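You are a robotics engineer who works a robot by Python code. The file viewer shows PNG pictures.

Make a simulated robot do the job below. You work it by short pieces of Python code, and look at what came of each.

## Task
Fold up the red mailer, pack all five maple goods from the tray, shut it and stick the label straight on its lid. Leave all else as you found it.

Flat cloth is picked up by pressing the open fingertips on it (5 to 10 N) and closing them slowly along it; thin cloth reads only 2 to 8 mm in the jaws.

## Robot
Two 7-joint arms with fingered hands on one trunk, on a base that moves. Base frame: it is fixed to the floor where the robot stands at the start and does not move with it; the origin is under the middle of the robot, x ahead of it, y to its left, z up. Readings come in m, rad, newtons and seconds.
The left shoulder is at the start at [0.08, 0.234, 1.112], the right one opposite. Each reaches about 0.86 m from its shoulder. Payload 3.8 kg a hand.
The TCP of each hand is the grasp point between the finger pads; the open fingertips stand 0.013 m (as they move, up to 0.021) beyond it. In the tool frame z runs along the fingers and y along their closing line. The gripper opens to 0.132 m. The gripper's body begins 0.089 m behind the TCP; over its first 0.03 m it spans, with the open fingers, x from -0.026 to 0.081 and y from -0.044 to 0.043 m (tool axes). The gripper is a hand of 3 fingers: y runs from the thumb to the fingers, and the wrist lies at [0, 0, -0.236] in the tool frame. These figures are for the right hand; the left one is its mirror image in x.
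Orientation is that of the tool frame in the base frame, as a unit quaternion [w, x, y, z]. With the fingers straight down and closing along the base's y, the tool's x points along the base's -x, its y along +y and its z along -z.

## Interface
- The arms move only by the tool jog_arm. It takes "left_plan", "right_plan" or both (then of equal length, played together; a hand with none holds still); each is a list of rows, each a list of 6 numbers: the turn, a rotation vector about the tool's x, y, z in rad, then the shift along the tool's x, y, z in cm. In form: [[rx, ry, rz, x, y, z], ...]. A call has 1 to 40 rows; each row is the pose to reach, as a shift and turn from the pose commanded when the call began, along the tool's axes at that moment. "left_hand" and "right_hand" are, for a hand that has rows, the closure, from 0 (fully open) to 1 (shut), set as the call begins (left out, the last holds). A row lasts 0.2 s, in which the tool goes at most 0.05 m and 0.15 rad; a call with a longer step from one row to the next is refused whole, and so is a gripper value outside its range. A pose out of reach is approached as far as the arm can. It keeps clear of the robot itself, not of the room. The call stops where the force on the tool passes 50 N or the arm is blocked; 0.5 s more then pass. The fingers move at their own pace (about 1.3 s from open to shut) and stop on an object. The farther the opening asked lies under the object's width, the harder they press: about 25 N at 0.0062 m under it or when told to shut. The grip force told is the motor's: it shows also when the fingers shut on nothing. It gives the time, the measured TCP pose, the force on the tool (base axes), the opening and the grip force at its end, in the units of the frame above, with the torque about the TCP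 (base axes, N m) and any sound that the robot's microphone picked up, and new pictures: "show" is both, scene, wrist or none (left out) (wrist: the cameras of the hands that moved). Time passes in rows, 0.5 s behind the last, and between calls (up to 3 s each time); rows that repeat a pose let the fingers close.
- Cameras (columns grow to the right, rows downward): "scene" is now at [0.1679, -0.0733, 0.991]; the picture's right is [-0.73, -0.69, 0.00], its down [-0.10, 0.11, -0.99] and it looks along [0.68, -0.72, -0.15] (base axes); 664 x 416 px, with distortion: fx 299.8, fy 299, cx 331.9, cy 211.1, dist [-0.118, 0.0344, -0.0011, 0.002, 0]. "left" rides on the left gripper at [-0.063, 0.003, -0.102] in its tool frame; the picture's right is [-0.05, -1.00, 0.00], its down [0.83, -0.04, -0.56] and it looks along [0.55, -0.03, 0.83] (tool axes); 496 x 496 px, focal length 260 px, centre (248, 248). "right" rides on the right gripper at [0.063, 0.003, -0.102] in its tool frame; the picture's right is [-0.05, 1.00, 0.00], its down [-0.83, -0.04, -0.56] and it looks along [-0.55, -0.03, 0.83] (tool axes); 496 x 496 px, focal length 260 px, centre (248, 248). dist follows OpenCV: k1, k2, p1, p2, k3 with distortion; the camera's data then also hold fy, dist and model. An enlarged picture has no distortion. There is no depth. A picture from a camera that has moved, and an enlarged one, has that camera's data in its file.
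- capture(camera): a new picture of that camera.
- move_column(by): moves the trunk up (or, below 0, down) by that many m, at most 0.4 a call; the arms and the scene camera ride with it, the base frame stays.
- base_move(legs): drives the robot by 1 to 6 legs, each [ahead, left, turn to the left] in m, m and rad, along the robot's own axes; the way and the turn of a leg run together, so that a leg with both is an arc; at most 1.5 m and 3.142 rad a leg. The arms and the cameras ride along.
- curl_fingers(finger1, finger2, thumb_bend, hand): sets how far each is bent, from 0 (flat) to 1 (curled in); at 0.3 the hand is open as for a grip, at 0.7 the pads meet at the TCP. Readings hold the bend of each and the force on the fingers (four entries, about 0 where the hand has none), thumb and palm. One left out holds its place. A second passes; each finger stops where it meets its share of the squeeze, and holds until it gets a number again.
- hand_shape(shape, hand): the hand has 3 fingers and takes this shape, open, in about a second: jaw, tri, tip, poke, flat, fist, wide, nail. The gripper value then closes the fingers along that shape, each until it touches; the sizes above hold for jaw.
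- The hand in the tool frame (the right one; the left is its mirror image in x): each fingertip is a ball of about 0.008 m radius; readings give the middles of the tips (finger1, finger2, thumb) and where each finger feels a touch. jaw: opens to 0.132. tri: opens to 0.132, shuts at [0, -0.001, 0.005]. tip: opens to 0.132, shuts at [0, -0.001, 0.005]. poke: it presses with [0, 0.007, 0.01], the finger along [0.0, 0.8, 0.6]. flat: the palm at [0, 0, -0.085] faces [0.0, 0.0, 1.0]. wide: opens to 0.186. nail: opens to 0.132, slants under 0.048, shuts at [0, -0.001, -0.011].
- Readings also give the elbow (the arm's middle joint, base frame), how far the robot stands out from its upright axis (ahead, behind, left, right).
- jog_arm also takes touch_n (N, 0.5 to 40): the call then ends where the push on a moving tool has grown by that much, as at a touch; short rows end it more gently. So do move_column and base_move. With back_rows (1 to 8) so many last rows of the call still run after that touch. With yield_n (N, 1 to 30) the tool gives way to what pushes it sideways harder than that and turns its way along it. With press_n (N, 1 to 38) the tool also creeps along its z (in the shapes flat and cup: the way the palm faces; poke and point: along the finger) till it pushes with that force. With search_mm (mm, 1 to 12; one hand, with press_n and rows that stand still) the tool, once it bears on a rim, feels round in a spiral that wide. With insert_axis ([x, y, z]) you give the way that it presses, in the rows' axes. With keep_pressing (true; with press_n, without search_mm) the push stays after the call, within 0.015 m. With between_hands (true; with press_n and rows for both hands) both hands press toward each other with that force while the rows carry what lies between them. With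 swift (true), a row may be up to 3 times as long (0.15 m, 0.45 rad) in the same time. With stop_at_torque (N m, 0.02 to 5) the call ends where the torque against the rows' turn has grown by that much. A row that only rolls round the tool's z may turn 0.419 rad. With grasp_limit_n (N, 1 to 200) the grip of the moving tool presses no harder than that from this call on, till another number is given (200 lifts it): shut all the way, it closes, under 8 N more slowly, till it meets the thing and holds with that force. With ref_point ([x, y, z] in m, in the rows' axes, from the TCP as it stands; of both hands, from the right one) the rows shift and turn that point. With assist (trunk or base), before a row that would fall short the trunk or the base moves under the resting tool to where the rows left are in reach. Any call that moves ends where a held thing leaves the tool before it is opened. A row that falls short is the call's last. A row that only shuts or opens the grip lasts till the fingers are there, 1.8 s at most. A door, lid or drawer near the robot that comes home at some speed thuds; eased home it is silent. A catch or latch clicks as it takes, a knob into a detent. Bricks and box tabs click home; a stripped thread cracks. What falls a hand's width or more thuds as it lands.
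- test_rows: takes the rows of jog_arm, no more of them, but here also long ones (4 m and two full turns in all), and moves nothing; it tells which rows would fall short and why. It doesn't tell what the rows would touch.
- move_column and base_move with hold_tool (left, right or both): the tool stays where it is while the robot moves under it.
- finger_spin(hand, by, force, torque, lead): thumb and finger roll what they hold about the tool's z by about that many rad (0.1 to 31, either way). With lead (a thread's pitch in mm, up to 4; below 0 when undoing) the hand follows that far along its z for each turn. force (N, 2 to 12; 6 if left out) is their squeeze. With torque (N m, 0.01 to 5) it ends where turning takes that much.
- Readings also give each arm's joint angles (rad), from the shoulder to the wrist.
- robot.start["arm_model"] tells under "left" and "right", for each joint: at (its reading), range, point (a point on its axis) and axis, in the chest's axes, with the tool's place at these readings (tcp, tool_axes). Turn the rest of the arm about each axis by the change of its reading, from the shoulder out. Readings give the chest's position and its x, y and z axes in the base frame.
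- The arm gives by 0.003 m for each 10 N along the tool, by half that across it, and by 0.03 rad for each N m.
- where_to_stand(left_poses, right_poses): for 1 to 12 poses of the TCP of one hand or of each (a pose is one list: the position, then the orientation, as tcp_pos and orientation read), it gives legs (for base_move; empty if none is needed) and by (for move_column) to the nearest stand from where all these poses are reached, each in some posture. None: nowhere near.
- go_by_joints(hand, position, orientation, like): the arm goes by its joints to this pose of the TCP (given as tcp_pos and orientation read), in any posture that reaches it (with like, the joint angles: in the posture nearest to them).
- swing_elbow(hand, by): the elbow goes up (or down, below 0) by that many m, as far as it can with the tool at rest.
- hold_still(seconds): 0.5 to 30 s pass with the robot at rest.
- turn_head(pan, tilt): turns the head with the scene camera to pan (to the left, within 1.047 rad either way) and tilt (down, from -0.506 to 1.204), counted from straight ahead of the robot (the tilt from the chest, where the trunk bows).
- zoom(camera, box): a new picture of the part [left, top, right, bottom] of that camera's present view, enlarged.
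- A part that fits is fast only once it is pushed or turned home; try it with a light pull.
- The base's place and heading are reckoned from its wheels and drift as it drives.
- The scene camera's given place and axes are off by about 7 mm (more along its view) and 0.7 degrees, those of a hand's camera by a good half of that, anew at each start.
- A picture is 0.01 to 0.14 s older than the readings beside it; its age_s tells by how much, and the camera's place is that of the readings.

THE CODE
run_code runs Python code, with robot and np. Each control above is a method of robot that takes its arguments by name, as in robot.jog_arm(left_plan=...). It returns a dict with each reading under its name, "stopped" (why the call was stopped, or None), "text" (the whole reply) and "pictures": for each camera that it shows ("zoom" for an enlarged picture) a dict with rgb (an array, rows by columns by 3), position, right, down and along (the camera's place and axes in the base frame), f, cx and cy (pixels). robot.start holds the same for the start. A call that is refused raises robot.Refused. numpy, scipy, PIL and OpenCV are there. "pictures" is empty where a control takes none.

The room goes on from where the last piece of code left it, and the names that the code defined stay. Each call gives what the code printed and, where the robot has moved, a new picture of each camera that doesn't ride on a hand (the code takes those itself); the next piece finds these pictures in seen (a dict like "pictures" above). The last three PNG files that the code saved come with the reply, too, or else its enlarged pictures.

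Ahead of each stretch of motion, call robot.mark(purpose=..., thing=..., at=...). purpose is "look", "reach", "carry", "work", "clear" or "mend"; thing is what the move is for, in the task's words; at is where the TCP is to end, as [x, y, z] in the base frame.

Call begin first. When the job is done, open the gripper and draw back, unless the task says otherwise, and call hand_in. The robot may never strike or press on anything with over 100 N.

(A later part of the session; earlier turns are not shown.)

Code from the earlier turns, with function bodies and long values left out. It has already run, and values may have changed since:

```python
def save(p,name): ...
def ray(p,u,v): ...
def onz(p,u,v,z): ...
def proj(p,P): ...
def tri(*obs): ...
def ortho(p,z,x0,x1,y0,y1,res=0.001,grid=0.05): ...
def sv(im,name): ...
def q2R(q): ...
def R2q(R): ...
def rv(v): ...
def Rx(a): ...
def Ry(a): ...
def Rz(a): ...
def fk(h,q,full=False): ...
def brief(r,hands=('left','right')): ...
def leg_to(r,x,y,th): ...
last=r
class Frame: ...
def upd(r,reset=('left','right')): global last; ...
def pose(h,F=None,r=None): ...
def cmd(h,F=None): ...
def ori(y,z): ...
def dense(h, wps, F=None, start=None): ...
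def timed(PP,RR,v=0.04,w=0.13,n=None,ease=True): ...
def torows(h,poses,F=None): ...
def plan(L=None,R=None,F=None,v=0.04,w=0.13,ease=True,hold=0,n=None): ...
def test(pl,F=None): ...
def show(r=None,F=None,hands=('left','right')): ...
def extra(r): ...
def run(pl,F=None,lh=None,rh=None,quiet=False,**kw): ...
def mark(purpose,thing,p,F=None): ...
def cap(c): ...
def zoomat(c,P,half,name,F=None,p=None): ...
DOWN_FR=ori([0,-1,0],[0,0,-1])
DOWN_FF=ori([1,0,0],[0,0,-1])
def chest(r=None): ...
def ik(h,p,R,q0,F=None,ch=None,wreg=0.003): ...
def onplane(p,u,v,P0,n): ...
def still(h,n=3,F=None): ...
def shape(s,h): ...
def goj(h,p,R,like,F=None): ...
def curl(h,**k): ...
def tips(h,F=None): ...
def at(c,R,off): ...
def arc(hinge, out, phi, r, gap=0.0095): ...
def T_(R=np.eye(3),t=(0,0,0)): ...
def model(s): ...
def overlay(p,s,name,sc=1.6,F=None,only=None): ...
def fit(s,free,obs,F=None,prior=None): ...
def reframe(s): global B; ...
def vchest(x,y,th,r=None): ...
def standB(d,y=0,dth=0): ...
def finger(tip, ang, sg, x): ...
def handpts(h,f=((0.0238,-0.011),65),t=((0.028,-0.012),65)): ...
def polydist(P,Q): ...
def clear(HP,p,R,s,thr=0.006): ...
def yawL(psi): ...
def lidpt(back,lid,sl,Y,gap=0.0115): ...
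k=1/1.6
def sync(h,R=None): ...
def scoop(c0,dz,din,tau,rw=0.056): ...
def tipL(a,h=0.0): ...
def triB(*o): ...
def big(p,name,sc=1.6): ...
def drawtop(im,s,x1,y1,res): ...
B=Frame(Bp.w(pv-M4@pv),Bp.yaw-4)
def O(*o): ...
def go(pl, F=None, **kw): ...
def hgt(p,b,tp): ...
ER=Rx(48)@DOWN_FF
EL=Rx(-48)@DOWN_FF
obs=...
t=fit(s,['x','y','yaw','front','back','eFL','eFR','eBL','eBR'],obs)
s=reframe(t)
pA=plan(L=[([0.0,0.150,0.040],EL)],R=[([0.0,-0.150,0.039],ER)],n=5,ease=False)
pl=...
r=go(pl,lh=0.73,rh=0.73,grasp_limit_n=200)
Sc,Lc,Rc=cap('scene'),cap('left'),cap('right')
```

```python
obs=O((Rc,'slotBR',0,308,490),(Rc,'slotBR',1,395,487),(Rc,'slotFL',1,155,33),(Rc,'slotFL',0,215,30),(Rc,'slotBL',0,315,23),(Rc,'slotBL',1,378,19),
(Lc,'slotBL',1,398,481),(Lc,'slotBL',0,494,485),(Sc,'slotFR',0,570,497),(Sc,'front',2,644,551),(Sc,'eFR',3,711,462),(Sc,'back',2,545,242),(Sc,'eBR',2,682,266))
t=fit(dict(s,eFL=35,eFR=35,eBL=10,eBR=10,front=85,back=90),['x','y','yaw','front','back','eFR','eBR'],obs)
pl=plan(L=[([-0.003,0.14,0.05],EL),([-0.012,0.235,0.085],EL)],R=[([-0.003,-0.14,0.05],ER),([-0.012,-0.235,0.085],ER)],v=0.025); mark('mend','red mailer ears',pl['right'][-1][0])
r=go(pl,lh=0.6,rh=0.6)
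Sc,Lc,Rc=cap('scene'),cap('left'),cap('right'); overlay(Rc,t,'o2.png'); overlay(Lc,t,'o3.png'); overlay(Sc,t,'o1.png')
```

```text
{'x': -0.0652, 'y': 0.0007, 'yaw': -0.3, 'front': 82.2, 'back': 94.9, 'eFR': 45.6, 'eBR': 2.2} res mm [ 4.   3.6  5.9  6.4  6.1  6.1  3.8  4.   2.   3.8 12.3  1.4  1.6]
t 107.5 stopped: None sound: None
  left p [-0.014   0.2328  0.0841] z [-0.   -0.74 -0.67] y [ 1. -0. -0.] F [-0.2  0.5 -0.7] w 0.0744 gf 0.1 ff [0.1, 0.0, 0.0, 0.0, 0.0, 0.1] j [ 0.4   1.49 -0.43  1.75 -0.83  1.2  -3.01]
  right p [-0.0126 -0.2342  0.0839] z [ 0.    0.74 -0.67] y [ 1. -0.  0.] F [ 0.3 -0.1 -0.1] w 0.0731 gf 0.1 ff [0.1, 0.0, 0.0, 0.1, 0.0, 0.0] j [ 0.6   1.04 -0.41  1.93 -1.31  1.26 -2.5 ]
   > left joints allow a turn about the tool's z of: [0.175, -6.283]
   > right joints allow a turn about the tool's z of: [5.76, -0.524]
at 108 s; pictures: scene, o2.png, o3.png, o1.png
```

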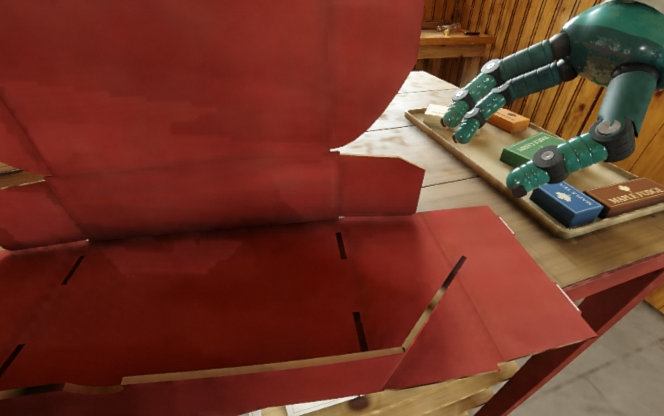

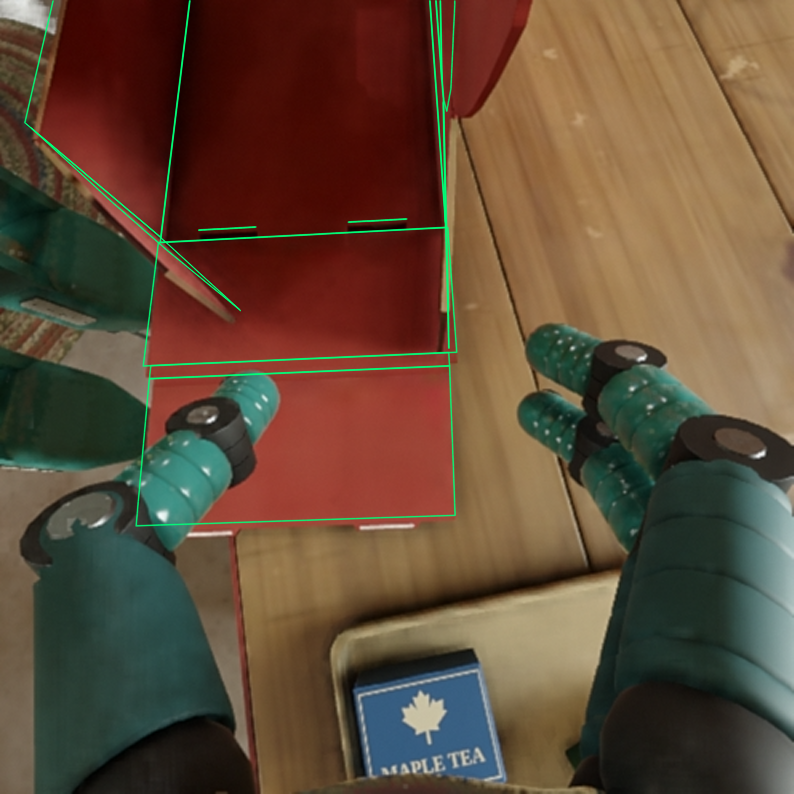

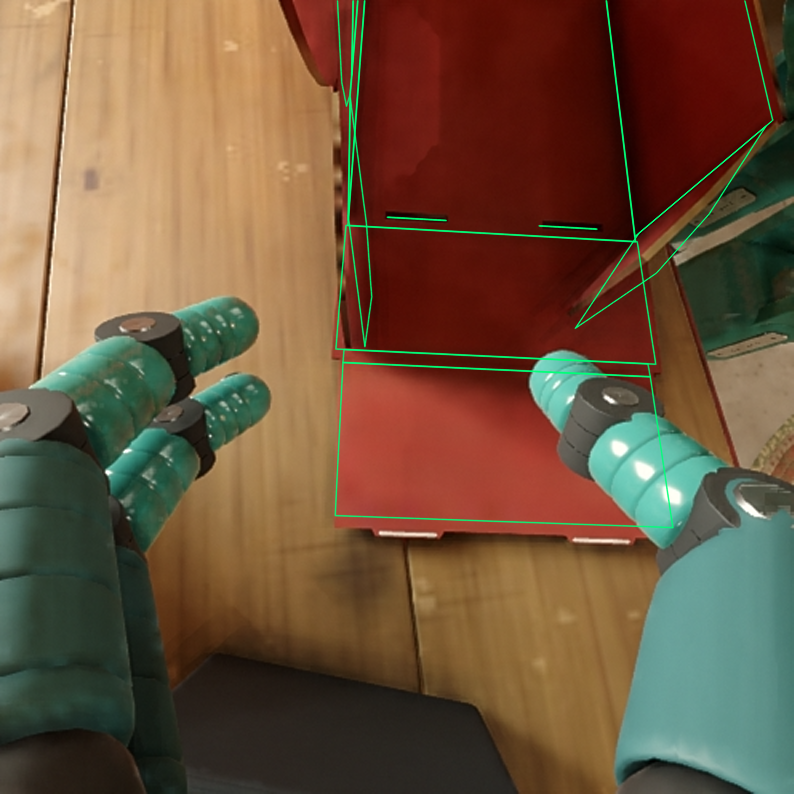

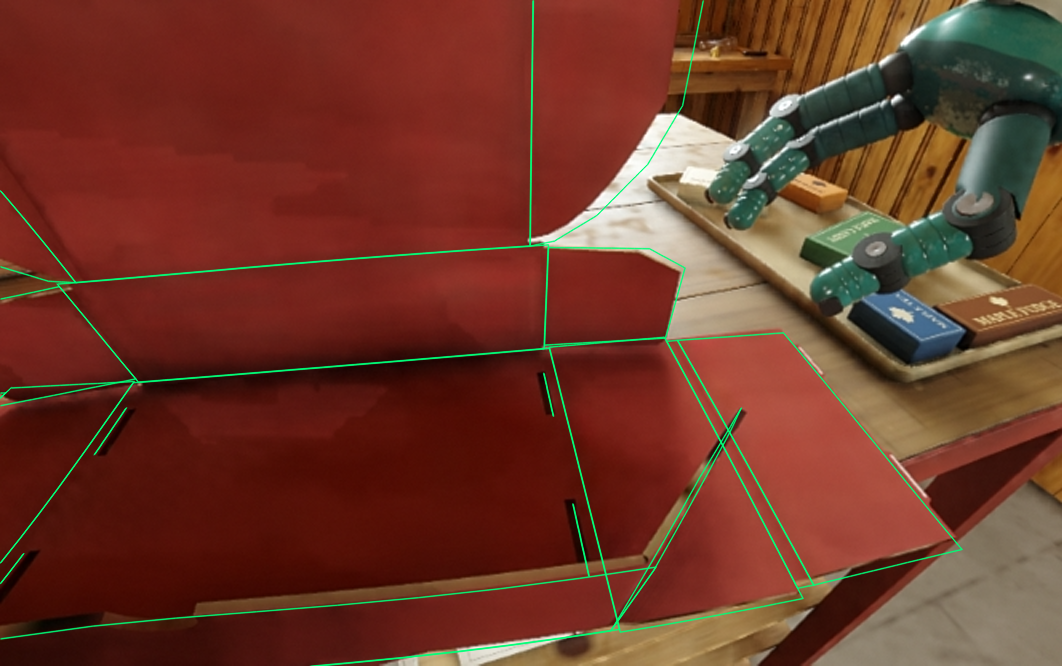

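```python
t.update(eFL=45,eFR=46,eBL=3,eBR=3,wL=-20,wR=-18,oL=2,aL=2,back=93); s=reframe(t)
mark('reach','red mailer ears',pose('right')[0])
lg=leg_to(last,*standB(0.44,-0.03)); print(lg)
r=robot.base_move(legs=[lg],hold_tool='both'); upd(r); show(); extra(r); print(B.l(list(last['robot x, y, heading'][:2])+[0.861]),np.degrees(last['robot x, y, heading'][2])-B.yaw)
Sc,Lc,Rc=cap('scene'),cap('left'),cap('right'); overlay(Rc,s,'o2.png'); overlay(Lc,s,'o3.png'); overlay(Sc,s,'o1.png')
```

```text
[-0.10631319031871757, 0.03771973007377075, 0.033636790540535144]
t 110.6 stopped: None sound: None
  left p [0.0504 0.235  0.0829] z [ 0.   -0.74 -0.67] y [ 1.    0.01 -0.  ] F [-0.6  0.4  0.2] w 0.0744 gf 0.0 ff [0.0, 0.1, 0.0, 0.0, 0.1, 0.1] j [ 0.86  1.13 -0.62  1.36 -1.05  1.38 -2.91]
  right p [ 0.0547 -0.2336  0.082 ] z [-0.01  0.74 -0.67] y [ 1.    0.01 -0.  ] F [-0.2  0.  -0.3] w 0.0731 gf 0.1 ff [0.0, 0.0, 0.0, 0.0, 0.0, 0.0] j [ 0.81  0.96 -0.45  1.45 -1.26  1.43 -2.74]
[-0.4447 -0.0295  0.    ] 0.3645850461850575
at 111 s; pictures: scene, o2.png, o3.png, o1.png
```

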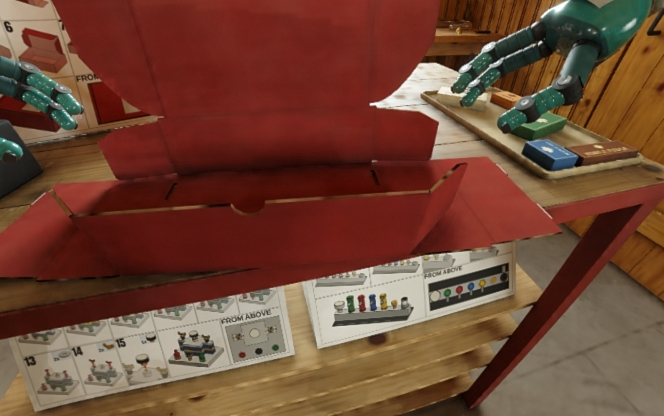

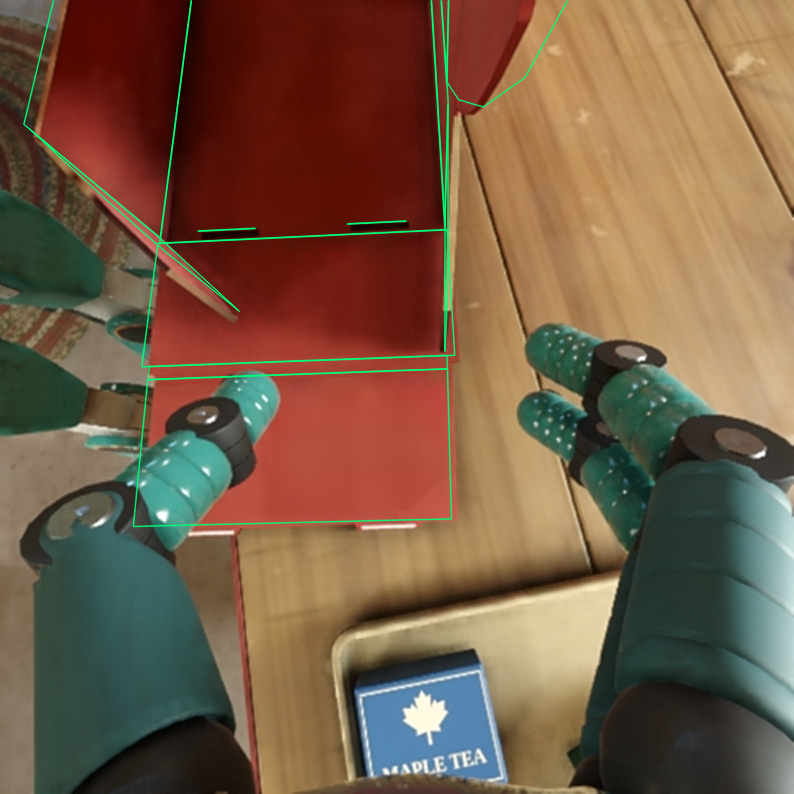

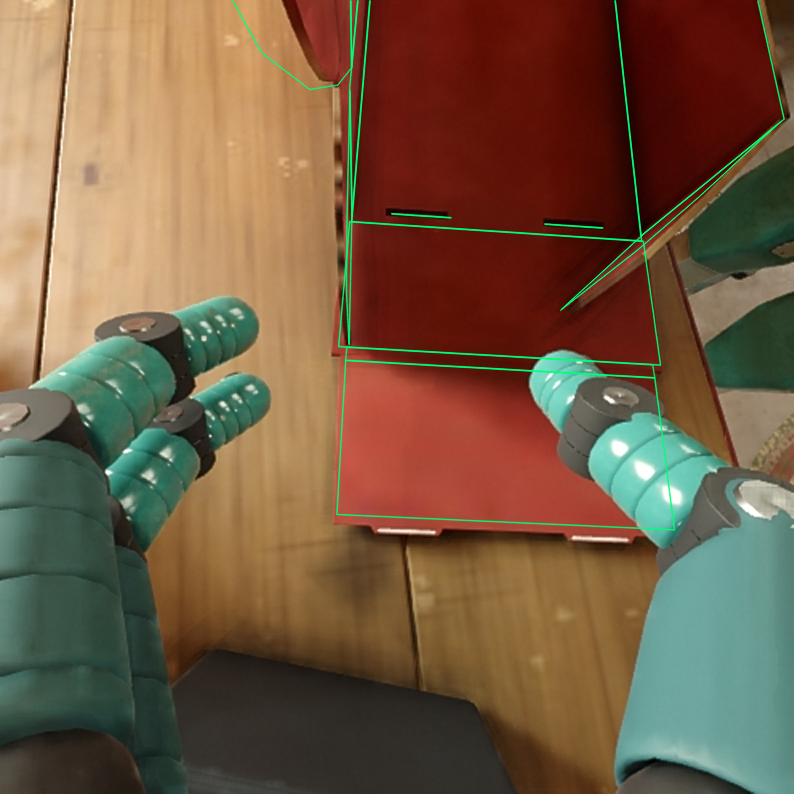

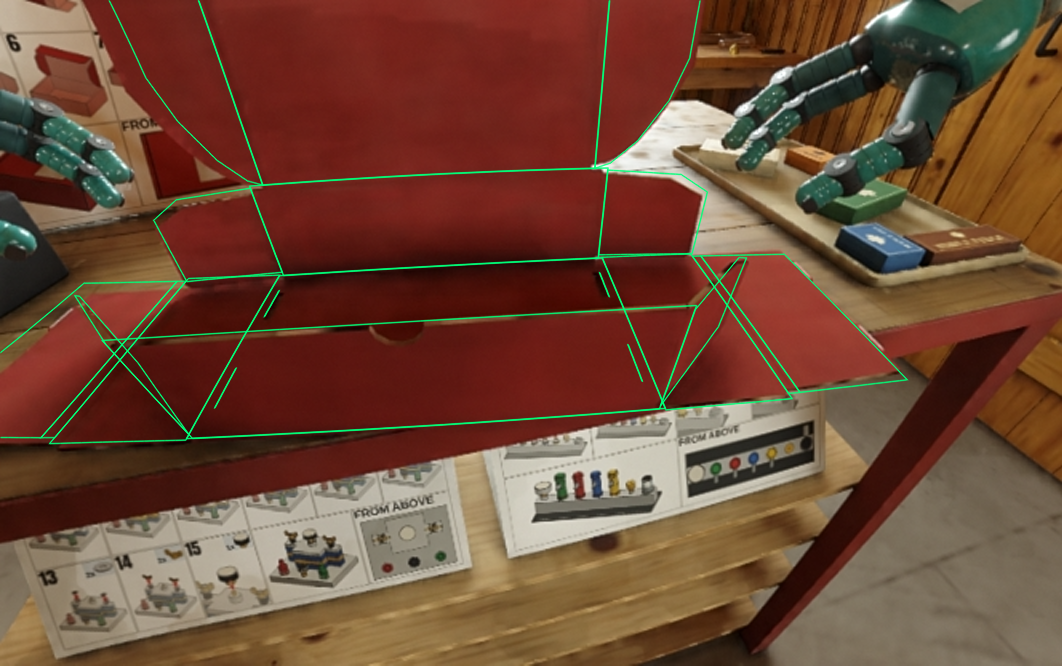

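```python
s.update(x=0.0015,wL=-7,wR=-6,back=91.5); s=reframe(s)
HL=Ry(-4.1)@Rx(-33)@DOWN_FF
pl=plan(L=[([0.005,0.205,0.115],Rx(-42)@DOWN_FF),([-0.005,0.10,0.105],HL),([-0.005,0.062,0.032],HL)],R=[([0.025,-0.222,0.06],ER),([0.019,-0.184,0.036],ER)],v=0.03); test(pl)
HPl=handpts('left',f=((0.045,0.005),10),t=((0.045,0.005),10))
for p,R in pl['left']: print(p.round(3),clear(HPl,p,R,s,0.01))
mark('reach','red mailer ears',pl['right'][-1][0]); r=go(pl,rh=0.17)
mark('work','red mailer',[-0.005,0.062,0.018])
p,R=cmd('left'); r=go(plan(L=[(p+[0,0,-0.014],None)],v=0.007,ease=False,hold=4),press_n=22,keep_pressing=True,insert_axis=[float(x) for x in R.T@[0,0,-1]])
Sc,Lc,Rc=cap('scene'),cap('left'),cap('right'); overlay(Rc,s,'o2.png')
```

```text
10 rows: every row is in reach
left fingertips at the last pose, as now bent (base frame): [[0.572, -0.508, 0.898], [0.578, -0.488, 0.886], [0.487, -0.475, 0.887]]
right fingertips at the last pose, as now bent (base frame): [[0.538, -0.728, 0.904], [0.534, -0.744, 0.886], [0.448, -0.714, 0.896]]
[0.038 0.231 0.091] 
[0.018 0.22  0.107] 
[0.003 0.198 0.115] 
[-0.001  0.17   0.114] 
[-0.003  0.142  0.111] 
[-0.005  0.114  0.108] 
[-0.005  0.088  0.097] 
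[-0.005  0.074  0.073] 
[-0.005  0.065  0.046] 
[-0.005  0.062  0.032] th0-front:10
t 113.2 stopped: None sound: None
  left p [-0.0037  0.0613  0.032 ] z [ 0.06 -0.54 -0.84] y [ 1.   -0.    0.07] F [-0.4 -0.   0.5] w 0.0744 gf 0.1 ff [0.0, 0.1, 0.0, 0.0, 0.0, 0.0] j [ 0.97  0.96 -0.89  1.87 -1.62  1.12 -2.22]
  right p [ 0.0179 -0.1841  0.0379] z [-0.    0.74 -0.67] y [ 1.  0. -0.] F [-0.7 -0.4 -0.2] w 0.1527 gf 0.0 ff [0.0, 0.0, 0.0, 0.1, 0.0, 0.0] j [ 0.7   0.91 -0.5   1.62 -1.36  1.28 -2.64]
   > left joints allow a turn about the tool's z of: [0.698, -5.236]
   > right joints allow a turn about the tool's z of: [6.283, -0.349]
t 114.9 stopped: None sound: None
  left p [-0.0048  0.0607  0.0201] z [ 0.05 -0.55 -0.83] y [ 1.   -0.01  0.07] F [-1.7  3.  21.5] w 0.0738 gf 0.1 ff [0.1, 7.7, 0.0, 0.0, 13.7, 0.1] j [ 0.95  0.95 -0.9   1.84 -1.62  1.1  -2.25]
   > left_touch: [-, [0.016, 0.0456, 0.0134], [0.005, -0.0518, 0.0133]]
   > left joints allow a turn about the tool's z of: [0.698, -5.236]
at 115 s; pictures: scene, o2.png
```

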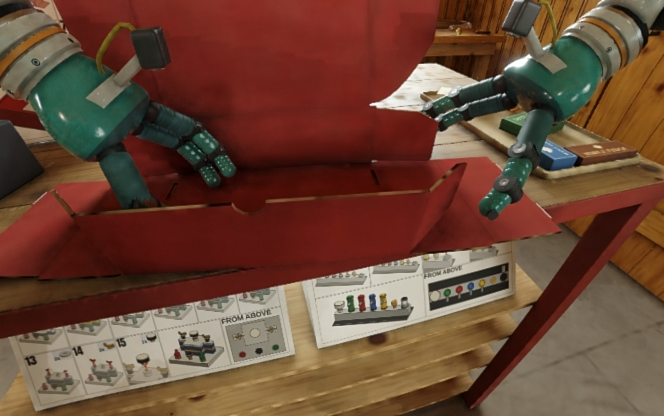

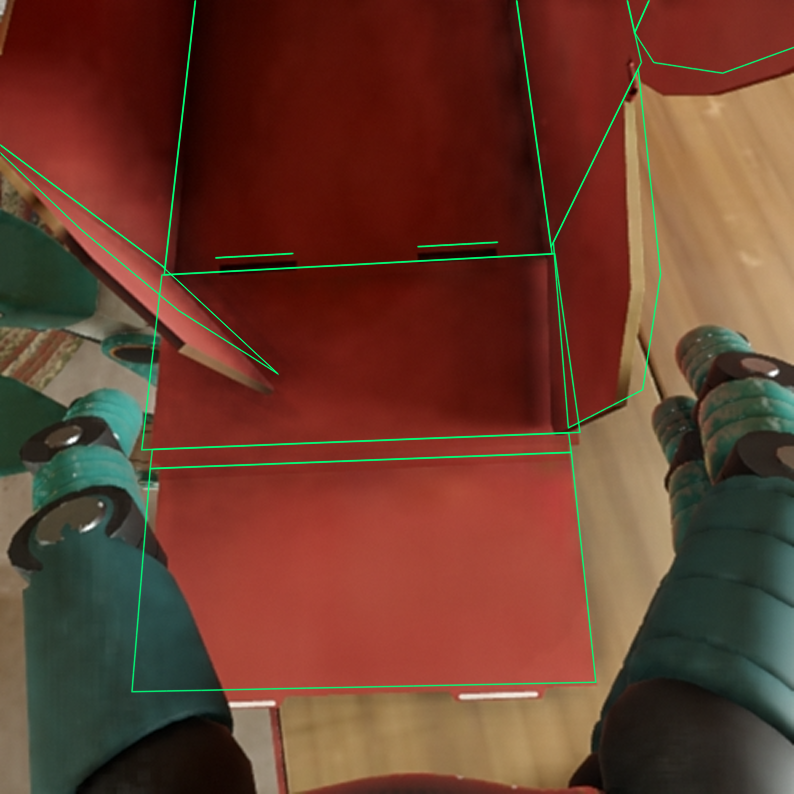

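```python
mark('work','red mailer ears',[0,-0.14,0.035])
r=go(plan(R=[([0.006,-0.170,0.034],ER)],n=6,ease=False),rh=0.52); print(r['right_fingertips'])
r=go(plan(R=[([0.0,-0.146,0.034],ER)],n=5,ease=False),rh=0.73); print(r['right_fingertips'])
Sc,Lc,Rc=cap('scene'),cap('left'),cap('right'); s.update(eFR=75,eBR=72); overlay(Rc,s,'o2.png')
```

```text
t 116.7 stopped: None sound: None
  right p [ 0.0052 -0.1701  0.0356] z [-0.    0.74 -0.67] y [ 1.  0. -0.] F [ 2.8 -0.3  0.1] w 0.0913 gf 20.6 ff [2.2, 0.8, 0.0, 0.1, 0.4, 0.1] j [ 0.68  0.91 -0.51  1.69 -1.39  1.25 -2.6 ]
   > left_touch: [-, [0.0158, 0.0464, 0.0149], [0.0052, -0.053, 0.0129]]
   > right_touch: [[0.0141, 0.0473, 0.0104], [-0.0093, 0.0335, 0.0088], [0.0047, -0.034, 0.0105]]
   > right joints allow a turn about the tool's z of: [6.283, -0.349]
[[0.0122, 0.0517, 0.0075], [-0.0127, 0.0395, 0.0051], [-0.0003, -0.0386, 0.0059]]
t 118.4 stopped: None sound: None
  right p [-0.001  -0.1482  0.0359] z [-0.    0.74 -0.67] y [ 1.  0. -0.] F [ 1.2 -2.5 -0.2] w 0.0487 gf 0.9 ff [1.5, 0.0, 0.1, 0.0, 1.0, 0.1] j [ 0.69  0.88 -0.54  1.73 -1.43  1.22 -2.53]
   > left_touch: [-, [0.0157, 0.0461, 0.0133], [0.005, -0.0521, 0.0129]]
   > right_touch: [[0.0165, 0.0329, 0.0144], -, [0.0051, -0.0369, 0.0135]]
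   > right joints allow a turn about the tool's z of: [6.283, -0.349]
[[0.0123, 0.0334, 0.0052], [-0.0121, 0.0323, 0.005], [0.0002, -0.0323, 0.004]]
at 118 s; pictures: scene, o2.png
```

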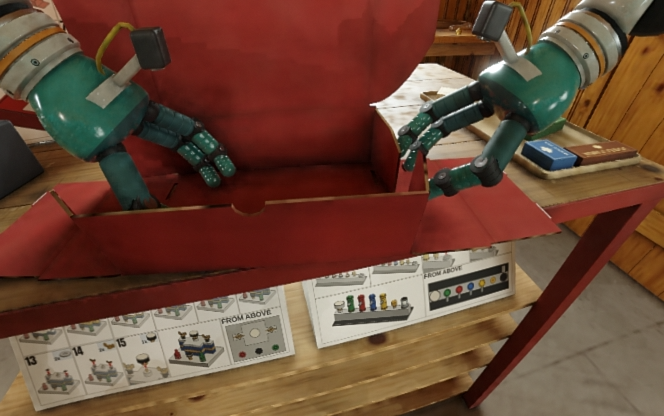

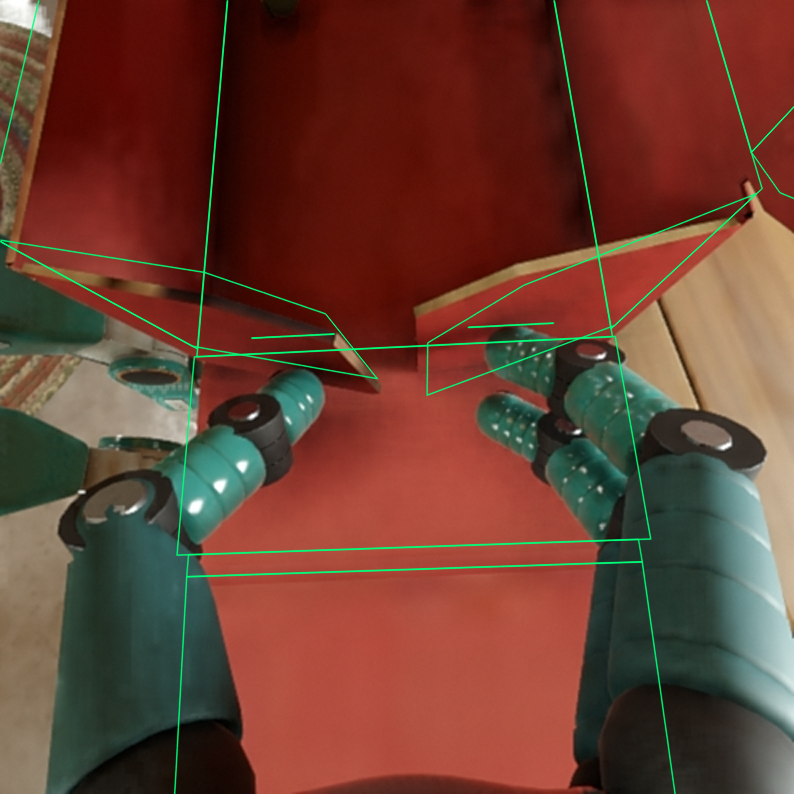

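```python
mark('work','red mailer ears',[0,-0.092,0.035])
r=go(plan(R=[([-0.001,-0.092,0.035],Rz(-5)@ER)],v=0.012,hold=1)); Rc1=cap('right'); s.update(eFR=137,eBR=138); overlay(Rc1,s,'o1.png')
mark('clear','red mailer ears',[0,-0.19,0.06])
r=go(plan(R=[([-0.001,-0.14,0.037],ER),([-0.005,-0.19,0.06],ER)],v=0.025))
Sc,Lc,Rc=cap('scene'),cap('left'),cap('right'); s.update(eFR=92,eBR=92); overlay(Rc,s,'o2.png')
```

```text
t 120.3 stopped: None sound: None
  right p [-0.0028 -0.0929  0.0372] z [ 0.07  0.74 -0.67] y [ 1.   -0.09  0.  ] F [ 0.3 -2.8  0.7] w 0.0495 gf 0.3 ff [0.9, 0.1, 0.0, 0.1, 0.9, 0.0] j [ 0.72  0.81 -0.61  1.82 -1.59  1.12 -2.3 ]
   > left_touch: [-, [0.016, 0.0471, 0.014], [0.0046, -0.0519, 0.0128]]
   > right_touch: [[0.0155, 0.0388, 0.0088], -, [0.0047, -0.0361, 0.0139]]
   > right joints allow a turn about the tool's z of: [5.236, -0.698]
t 121.7 stopped: stopped in row 5 (right hand): the held thing left the tool; the commanded pose is now the measured one sound: None
  right p [-0.0029 -0.1497  0.0413] z [-0.    0.74 -0.67] y [1. 0. 0.] F [ 0.6  0.6 -0.1] w 0.0509 gf 0.0 ff [0.1, 0.1, 0.0, 0.0, 0.1, 0.0] j [ 0.69  0.9  -0.53  1.74 -1.41  1.22 -2.53]
   > left_touch: [-, [0.0163, 0.0468, 0.014], [0.0057, -0.0522, 0.013]]
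   > right joints allow a turn about the tool's z of: [6.283, -0.349]
   > stopped in row 5 (right hand): the held thing left the tool; the commanded pose is now the measured one
sync right [ 0.0011 -0.0002  0.0002]
t 123.6 stopped: None sound: None
  right p [-0.0051 -0.1927  0.0593] z [ 0.    0.75 -0.66] y [ 1. -0. -0.] F [ 0.1 -0.7 -0.1] w 0.0509 gf 0.0 ff [0.0, 0.1, 0.0, 0.0, 0.0, 0.0] j [ 0.66  0.99 -0.46  1.74 -1.32  1.27 -2.59]
   > left_touch: [-, [0.0155, 0.0467, 0.0143], [0.0051, -0.0522, 0.0136]]
   > right joints allow a turn about the tool's z of: [6.283, -0.349]
at 124 s; pictures: scene, o1.png, o2.png
```

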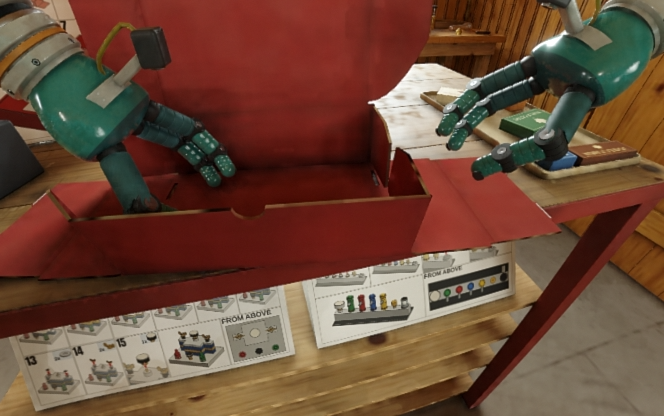

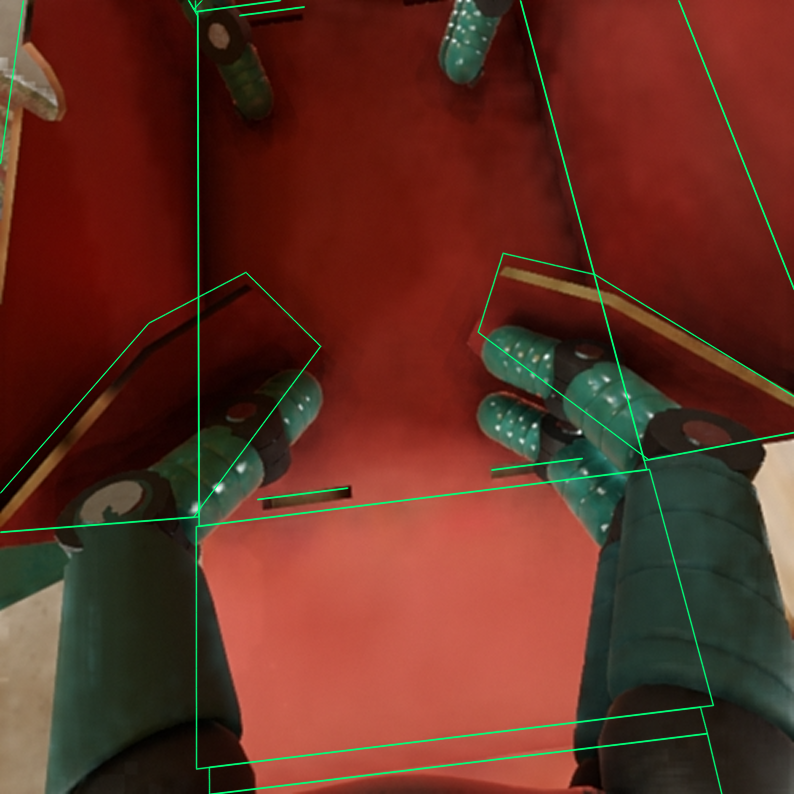

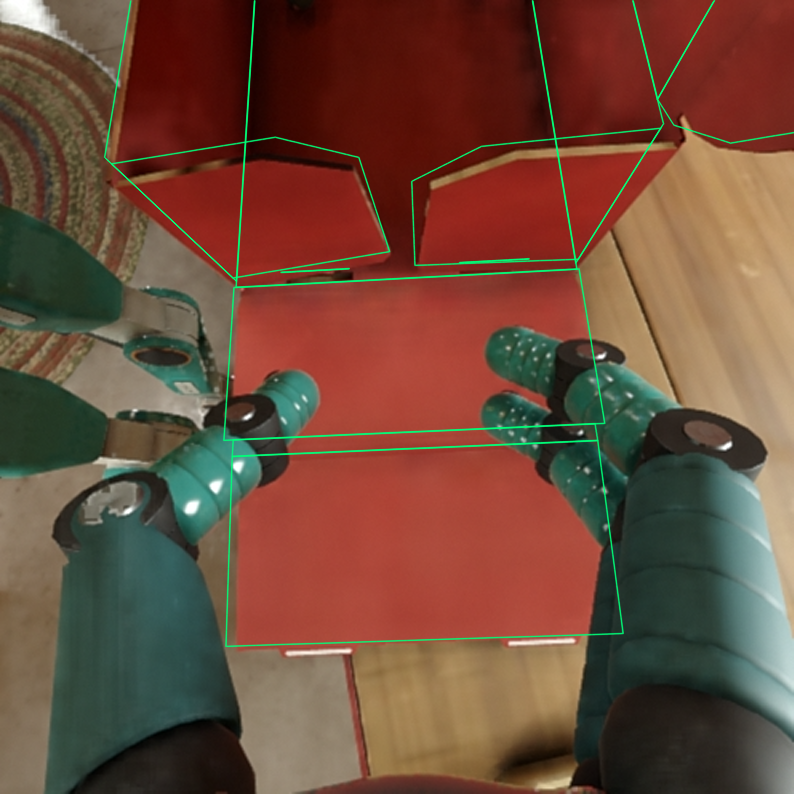

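```python
s.update(eFR=91,eBR=91,y=-0.002); s=reframe(s)
print('table edge',[B.l(onz(Rc,u*k,v*k,0.861)).round(3) for u,v in ((355,660),(368,770))],[B.l(onz(Sc,u,v,0.861)).round(3) for u,v in ((100,290),(600,199))])
print('tray corner',B.l(onz(Sc,548,178,0.865)))
def sidept(sd,o,th,rho,X,gap=0.0098):
    sg=1 if sd=='L' else -1; d=lambda a:np.array([np.cos(np.radians(a)),np.sin(np.radians(a))]); n=lambda a:np.array([np.sin(np.radians(a)),-np.cos(np.radians(a))])
    q=np.array([0.1238,0.0016])+0.072*d(o)+0.0066*d(o+th/2)+rho*d(o+th)+gap*n(o+th)
    return np.array([X,sg*q[0],q[1]])
TH=np.array([0,-0.041,0.004])
def RR(yaw,tau): return Rz(yaw)@Rx(tau)@DOWN_FR
stroke=[([-0.085,-0.272,0.075],Rz(-20)@Rx(45)@Rz(-45)@DOWN_FF,None),
([-0.098,-0.298,0.025],RR(-35,52),None),
([-0.085,-0.290,-0.020],RR(-35,56),None),
([-0.064,-0.262,-0.026],RR(-35,58),None),
([-0.063,-0.256,0.005],RR(-35,58),(8,8)),
(sidept('R',22,20,0.05,-0.063,0.018),RR(-32,56),(22,20)),
(sidept('R',40,30,0.05,-0.062,0.012),RR(-26,52),(40,30)),
(sidept('R',60,36,0.05,-0.061),RR(-18,45),(60,36)),
(sidept('R',80,40,0.05,-0.060),RR(-10,34),(80,40)),
(sidept('R',91,55,0.05,-0.059),RR(-4,22),(90,55)),
(sidept('R',91,80,0.05,-0.058),RR(0,8),(90,80)),
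(sidept('R',91,105,0.05,-0.057),RR(0,0),(90,105)),
(sidept('R',91,126,0.05,-0.057),RR(0,0),(90,126))]
HPs=handpts('right',f=((0.041,0.005),14),t=((0.041,0.004),14)); q=np.array(last['right_joint angles'])
for c,R,a in stroke:
    p,_=at(c,R,TH); t=dict(s)
    if a: t.update(oR=a[0],aR=a[1]/2,bR=a[1]/2)
    o=ik('right',p,R,q); q=o[0]
    print(np.round(c,3),'f1',(p+R@[0.012,0.041,0.005]).round(3),'cam',(p+R@[0.068,0,-0.108]).round(3),q.round(2),o[1],o[3].round(2),'\n      ',clear(HPs,p,R,t,0.006))
pl=plan(R=[at(c,R,TH) for c,R,a in stroke],v=0.022,w=0.14); test(pl)
```

```text
table edge [array([-0.025, -0.279,  0.   ]), array([-0.021, -0.314,  0.   ])] [array([-0.095,  0.135,  0.   ]), array([-0.021, -0.363,  0.   ])]
tray corner [ 0.0203 -0.3224  0.004 ]
[-0.085 -0.272  0.075] f1 [-0.034 -0.327  0.039] cam [-0.035 -0.36   0.168] [ 0.15  1.41 -0.22  2.02 -1.2   0.91 -1.71] 0.0 [-0.39 -0.59  0.26] 
       
[-0.098 -0.298  0.025] f1 [-0.117 -0.346 -0.04 ] cam [-0.107 -0.43   0.062] [-0.24  1.53 -0.28  2.14 -0.97  0.34 -1.2 ] 0.0 [-0.45 -0.59  0.29] 
       f10-table:-33 f11-table:-42 f1tip-table:-48 f20-table:-33 f21-table:-42 f2tip-table:-48
[-0.085 -0.29  -0.02 ] f1 [-0.101 -0.334 -0.089] cam [-0.096 -0.424  0.009] [-0.14  1.3  -0.38  1.99 -1.01  0.41 -1.32] 0.0 [-0.45 -0.58  0.22] 
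       f10-table:-85 f11-table:-91 f1tip-table:-97 f20-table:-85 f21-table:-91 f2tip-table:-97 th1-table:-15 thtip-table:-28 body-table:-34 box-table:-0 wrist-table:4 cam-table:-11
[-0.064 -0.262 -0.026] f1 [-0.079 -0.304 -0.096] cam [-0.075 -0.397 -0.001] [-0.01  1.24 -0.5   1.96 -1.09  0.37 -1.25] 0.0 [-0.43 -0.57  0.2 ] 
       th1-bR:-2 f10-table:-94 f11-table:-99 f1tip-table:-104 f20-table:-94 f21-table:-99 f2tip-table:-104 th0-table:2 th1-table:-21 thtip-table:-34 body-table:-44 box-table:-10 wrist-table:-8 cam-table:-21
[-0.063 -0.256  0.005] f1 [-0.078 -0.298 -0.065] cam [-0.074 -0.391  0.03 ] [ 0.02  1.34 -0.51  2.05 -1.1   0.31 -1.14] 0.0 [-0.42 -0.58  0.23] 
       th1-bR:-4 thtip-bR:5 f10-table:-63 f11-table:-68 f1tip-table:-73 f20-table:-63 f21-table:-68 f2tip-table:-73 thtip-table:-3 body-table:-13
[-0.063 -0.245  0.052] f1 [-0.077 -0.29  -0.016] cam [-0.067 -0.38   0.081] [ 0.1   1.48 -0.51  2.15 -1.12  0.33 -0.98] 0.0 [-0.4  -0.59  0.28] 
       th1-bR:4 f10-table:-13 f11-table:-19 f1tip-table:-24 f20-table:-13 f21-table:-19 f2tip-table:-24
[-0.062 -0.211  0.096] f1 [-0.073 -0.261  0.031] cam [-0.051 -0.343  0.133] [ 0.3   1.53 -0.53  2.23 -1.28  0.49 -0.7 ] 0.0 [-0.38 -0.59  0.3 ] 
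       thtip-bR:4
[-0.061 -0.166  0.121] f1 [-0.067 -0.224  0.062] cam [-0.03  -0.29   0.171] [ 0.59  1.42 -0.59  2.24 -1.42  0.8  -0.47] 0.0 [-0.32 -0.57  0.28] 
       thtip-bR:2
[-0.06  -0.119  0.127] f1 [-0.06  -0.187  0.081] cam [-0.01  -0.226  0.197] [ 0.92  1.23 -0.74  2.2  -1.51  1.12 -0.32] 0.0 [-0.25 -0.54  0.27] 
       thtip-bR:1
[-0.059 -0.083  0.115] f1 [-0.052 -0.16   0.084] cam [ 0.003 -0.168  0.204] [ 1.21  1.07 -0.95  2.11 -1.56  1.31 -0.24] 0.0 [-0.18 -0.49  0.29] 
       thtip-bR:-1
[-0.058 -0.07   0.096] f1 [-0.046 -0.151  0.084] cam [ 0.01  -0.127  0.201] [ 1.48  0.94 -1.23  2.02 -1.55  1.41 -0.18] 0.0 [-0.14 -0.43  0.34] 
       thtip-bR:-1
[-0.057 -0.066  0.073] f1 [-0.045 -0.148  0.072] cam [ 0.011 -0.107  0.185] [ 1.63  0.85 -1.43  1.96 -1.54  1.39 -0.12] 0.0 [-0.12 -0.39  0.36] 
       thtip-bR:-1
[-0.057 -0.071  0.054] f1 [-0.045 -0.153  0.053] cam [ 0.011 -0.112  0.166] [ 1.65  0.85 -1.52  1.96 -1.55  1.32 -0.13] 0.0 [-0.12 -0.39  0.37] 
       thtip-bR:0
36 rows: every row is in reach
right fingertips at the last pose, as now bent (base frame): [[0.441, -0.676, 0.914], [0.418, -0.67, 0.914], [0.446, -0.608, 0.915]]
at 124 s; pictures: scene
```

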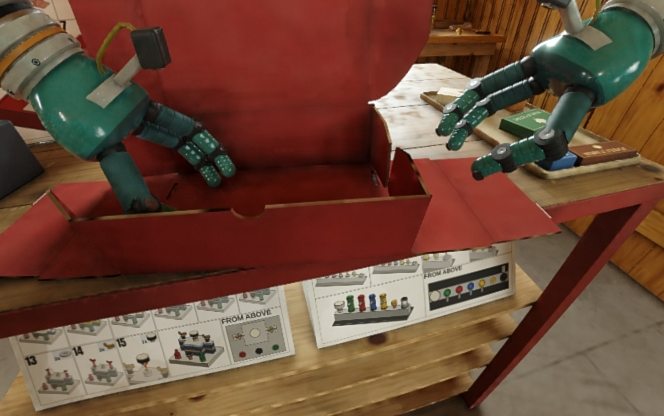

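```python
for i,(y_,t_) in {1:(-30,48),2:(-30,52),3:(-30,53),4:(-30,53),5:(-28,52),6:(-23,49)}.items(): stroke[i]=(stroke[i][0],RR(y_,t_),stroke[i][2])
pA=plan(R=[at(c,R,TH) for c,R,a in stroke[:3]],v=0.03,w=0.14)
rest=timed(*dense('right',[at(c,R,TH) for c,R,a in stroke[3:10]],start=pA['right'][-1]),v=0.019,w=0.12)
mark('reach','red mailer right side',pA['right'][-1][0]); r=go(pA,rh=0.645)
mark('work','red mailer right side',rest[-1][0]); r=go({'right':rest}); show(hands=('left',))
Sc,Lc,Rc=cap('scene'),cap('left'),cap('right'); s.update(oR=90,aR=27,bR=27); overlay(Rc,s,'o2.png'); overlay(Sc,s,'o1.png')
```

```text
t 127.3 stopped: None sound: None
  right p [-0.1004 -0.3122 -0.0496] z [ 0.4   0.68 -0.62] y [-0.31 -0.53 -0.79] F [-0.   0.1  0.4] w 0.0644 gf 0.1 ff [0.0, 0.0, 0.0, 0.0, 0.1, 0.0] j [-0.11  1.28 -0.32  1.97 -1.17  0.56 -1.19]
   > left_touch: [-, [0.016, 0.0475, 0.0143], [0.0052, -0.052, 0.0129]]
   > right joints allow a turn about the tool's z of: [6.109, -1.92]
t 131.3 stopped: None sound: None
  right p [-0.0609 -0.1244  0.1043] z [ 0.03  0.37 -0.93] y [-0.07 -0.92 -0.38] F [-0.2 -1.9  0.8] w 0.0652 gf 0.1 ff [0.0, 0.0, 0.0, 0.0, 2.2, 0.1] j [ 1.12  1.02 -0.84  2.11 -1.6   1.4  -0.24]
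   > left_touch: [-, [0.0153, 0.0469, 0.0139], [0.0049, -0.0522, 0.013]]
   > right_touch: [-, -, [-0.0047, -0.0449, 0.0146]]
   > right joints allow a turn about the tool's z of: [3.142, -2.618]
t 131.3 stopped: None sound: None
  left p [-0.0045  0.0625  0.0203] z [ 0.06 -0.55 -0.83] y [ 1.   -0.    0.07] F [-3.   3.7 23.3] w 0.0744 gf 0.0 ff [0.0, 8.9, 0.1, 0.0, 13.5, 0.0] j [ 0.95  0.95 -0.9   1.84 -1.63  1.1  -2.25]
at 131 s; pictures: scene, o2.png, o1.png
```

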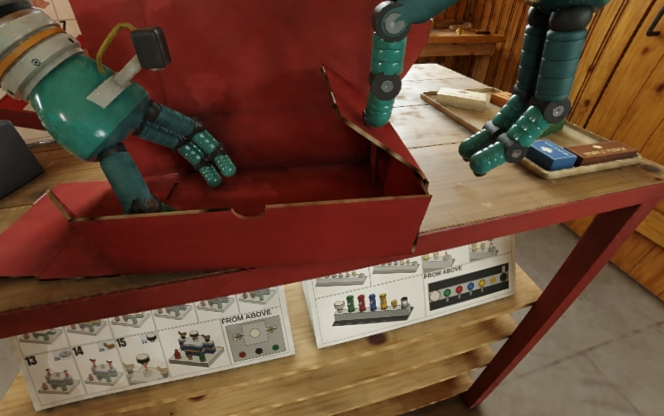

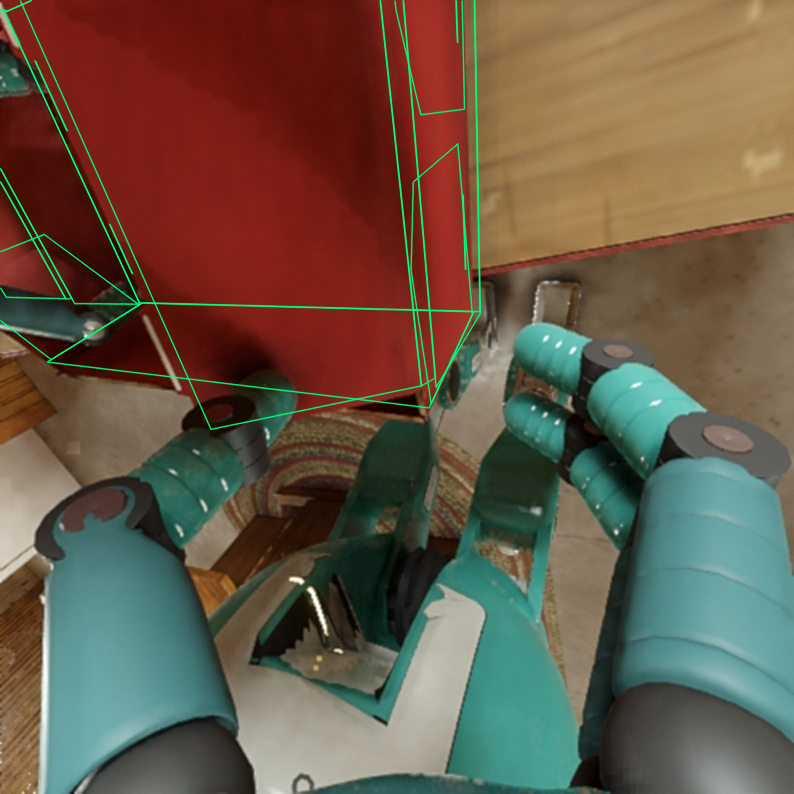

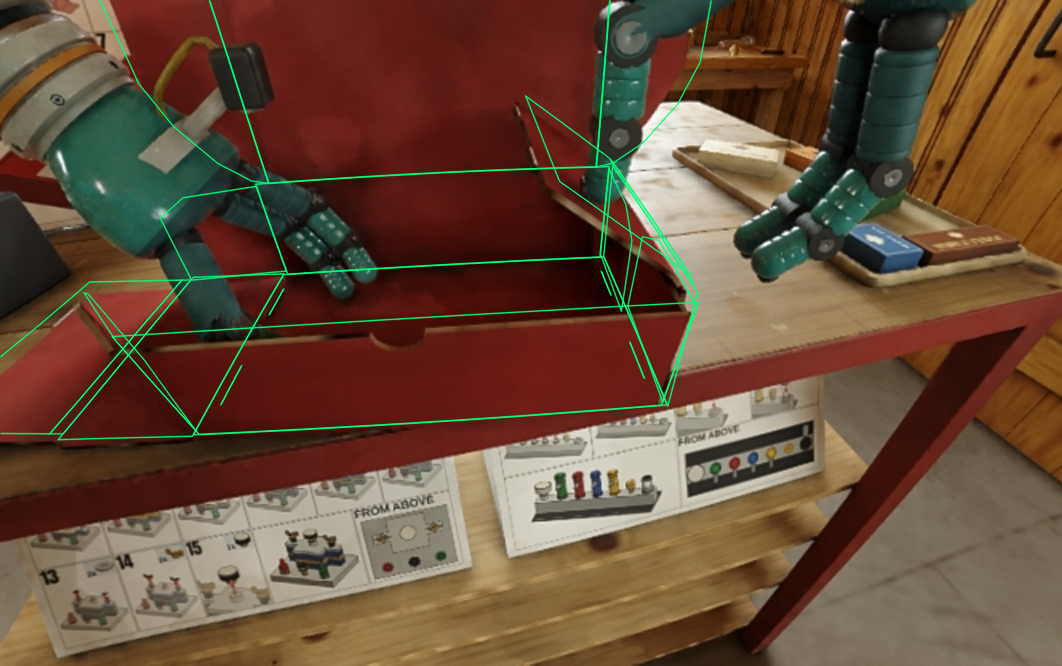

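```python
w=[at(sidept('R',91,th,0.05,X),RR(0,ta),TH) for th,X,ta in ((80,-0.056,8),(105,-0.053,0),(127,-0.052,0))]
pl=plan(R=w,v=0.013); mark('work','red mailer right side',pl['right'][-1][0]); r=go(pl)
Sc,Lc,Rc=cap('scene'),cap('left'),cap('right'); s.update(oR=90,aR=63,bR=63); overlay(Rc,s,'o2.png'); zoomat('scene',[-0.04,-0.11,0.05],90,'z1.png'); big(Rc,'o3.png')
```

```text
t 133.0 stopped: None sound: None
  right p [-0.0512 -0.1106  0.0598] z [ 0.  0. -1.] y [-0. -1. -0.] F [-0.4  0.2  4.5] w 0.0673 gf 0.0 ff [0.1, 0.0, 0.0, 0.0, 4.2, 0.1] j [ 1.32  0.77 -1.1   1.94 -1.74  1.66 -0.17]
   > left_touch: [-, [0.0163, 0.0478, 0.0138], [0.005, -0.0516, 0.013]]
   > right_touch: [-, -, [-0.0001, -0.0393, 0.0097]]
   > right joints allow a turn about the tool's z of: [3.142, -2.793]
at 133 s; pictures: scene, o2.png, z1.png, o3.png
```

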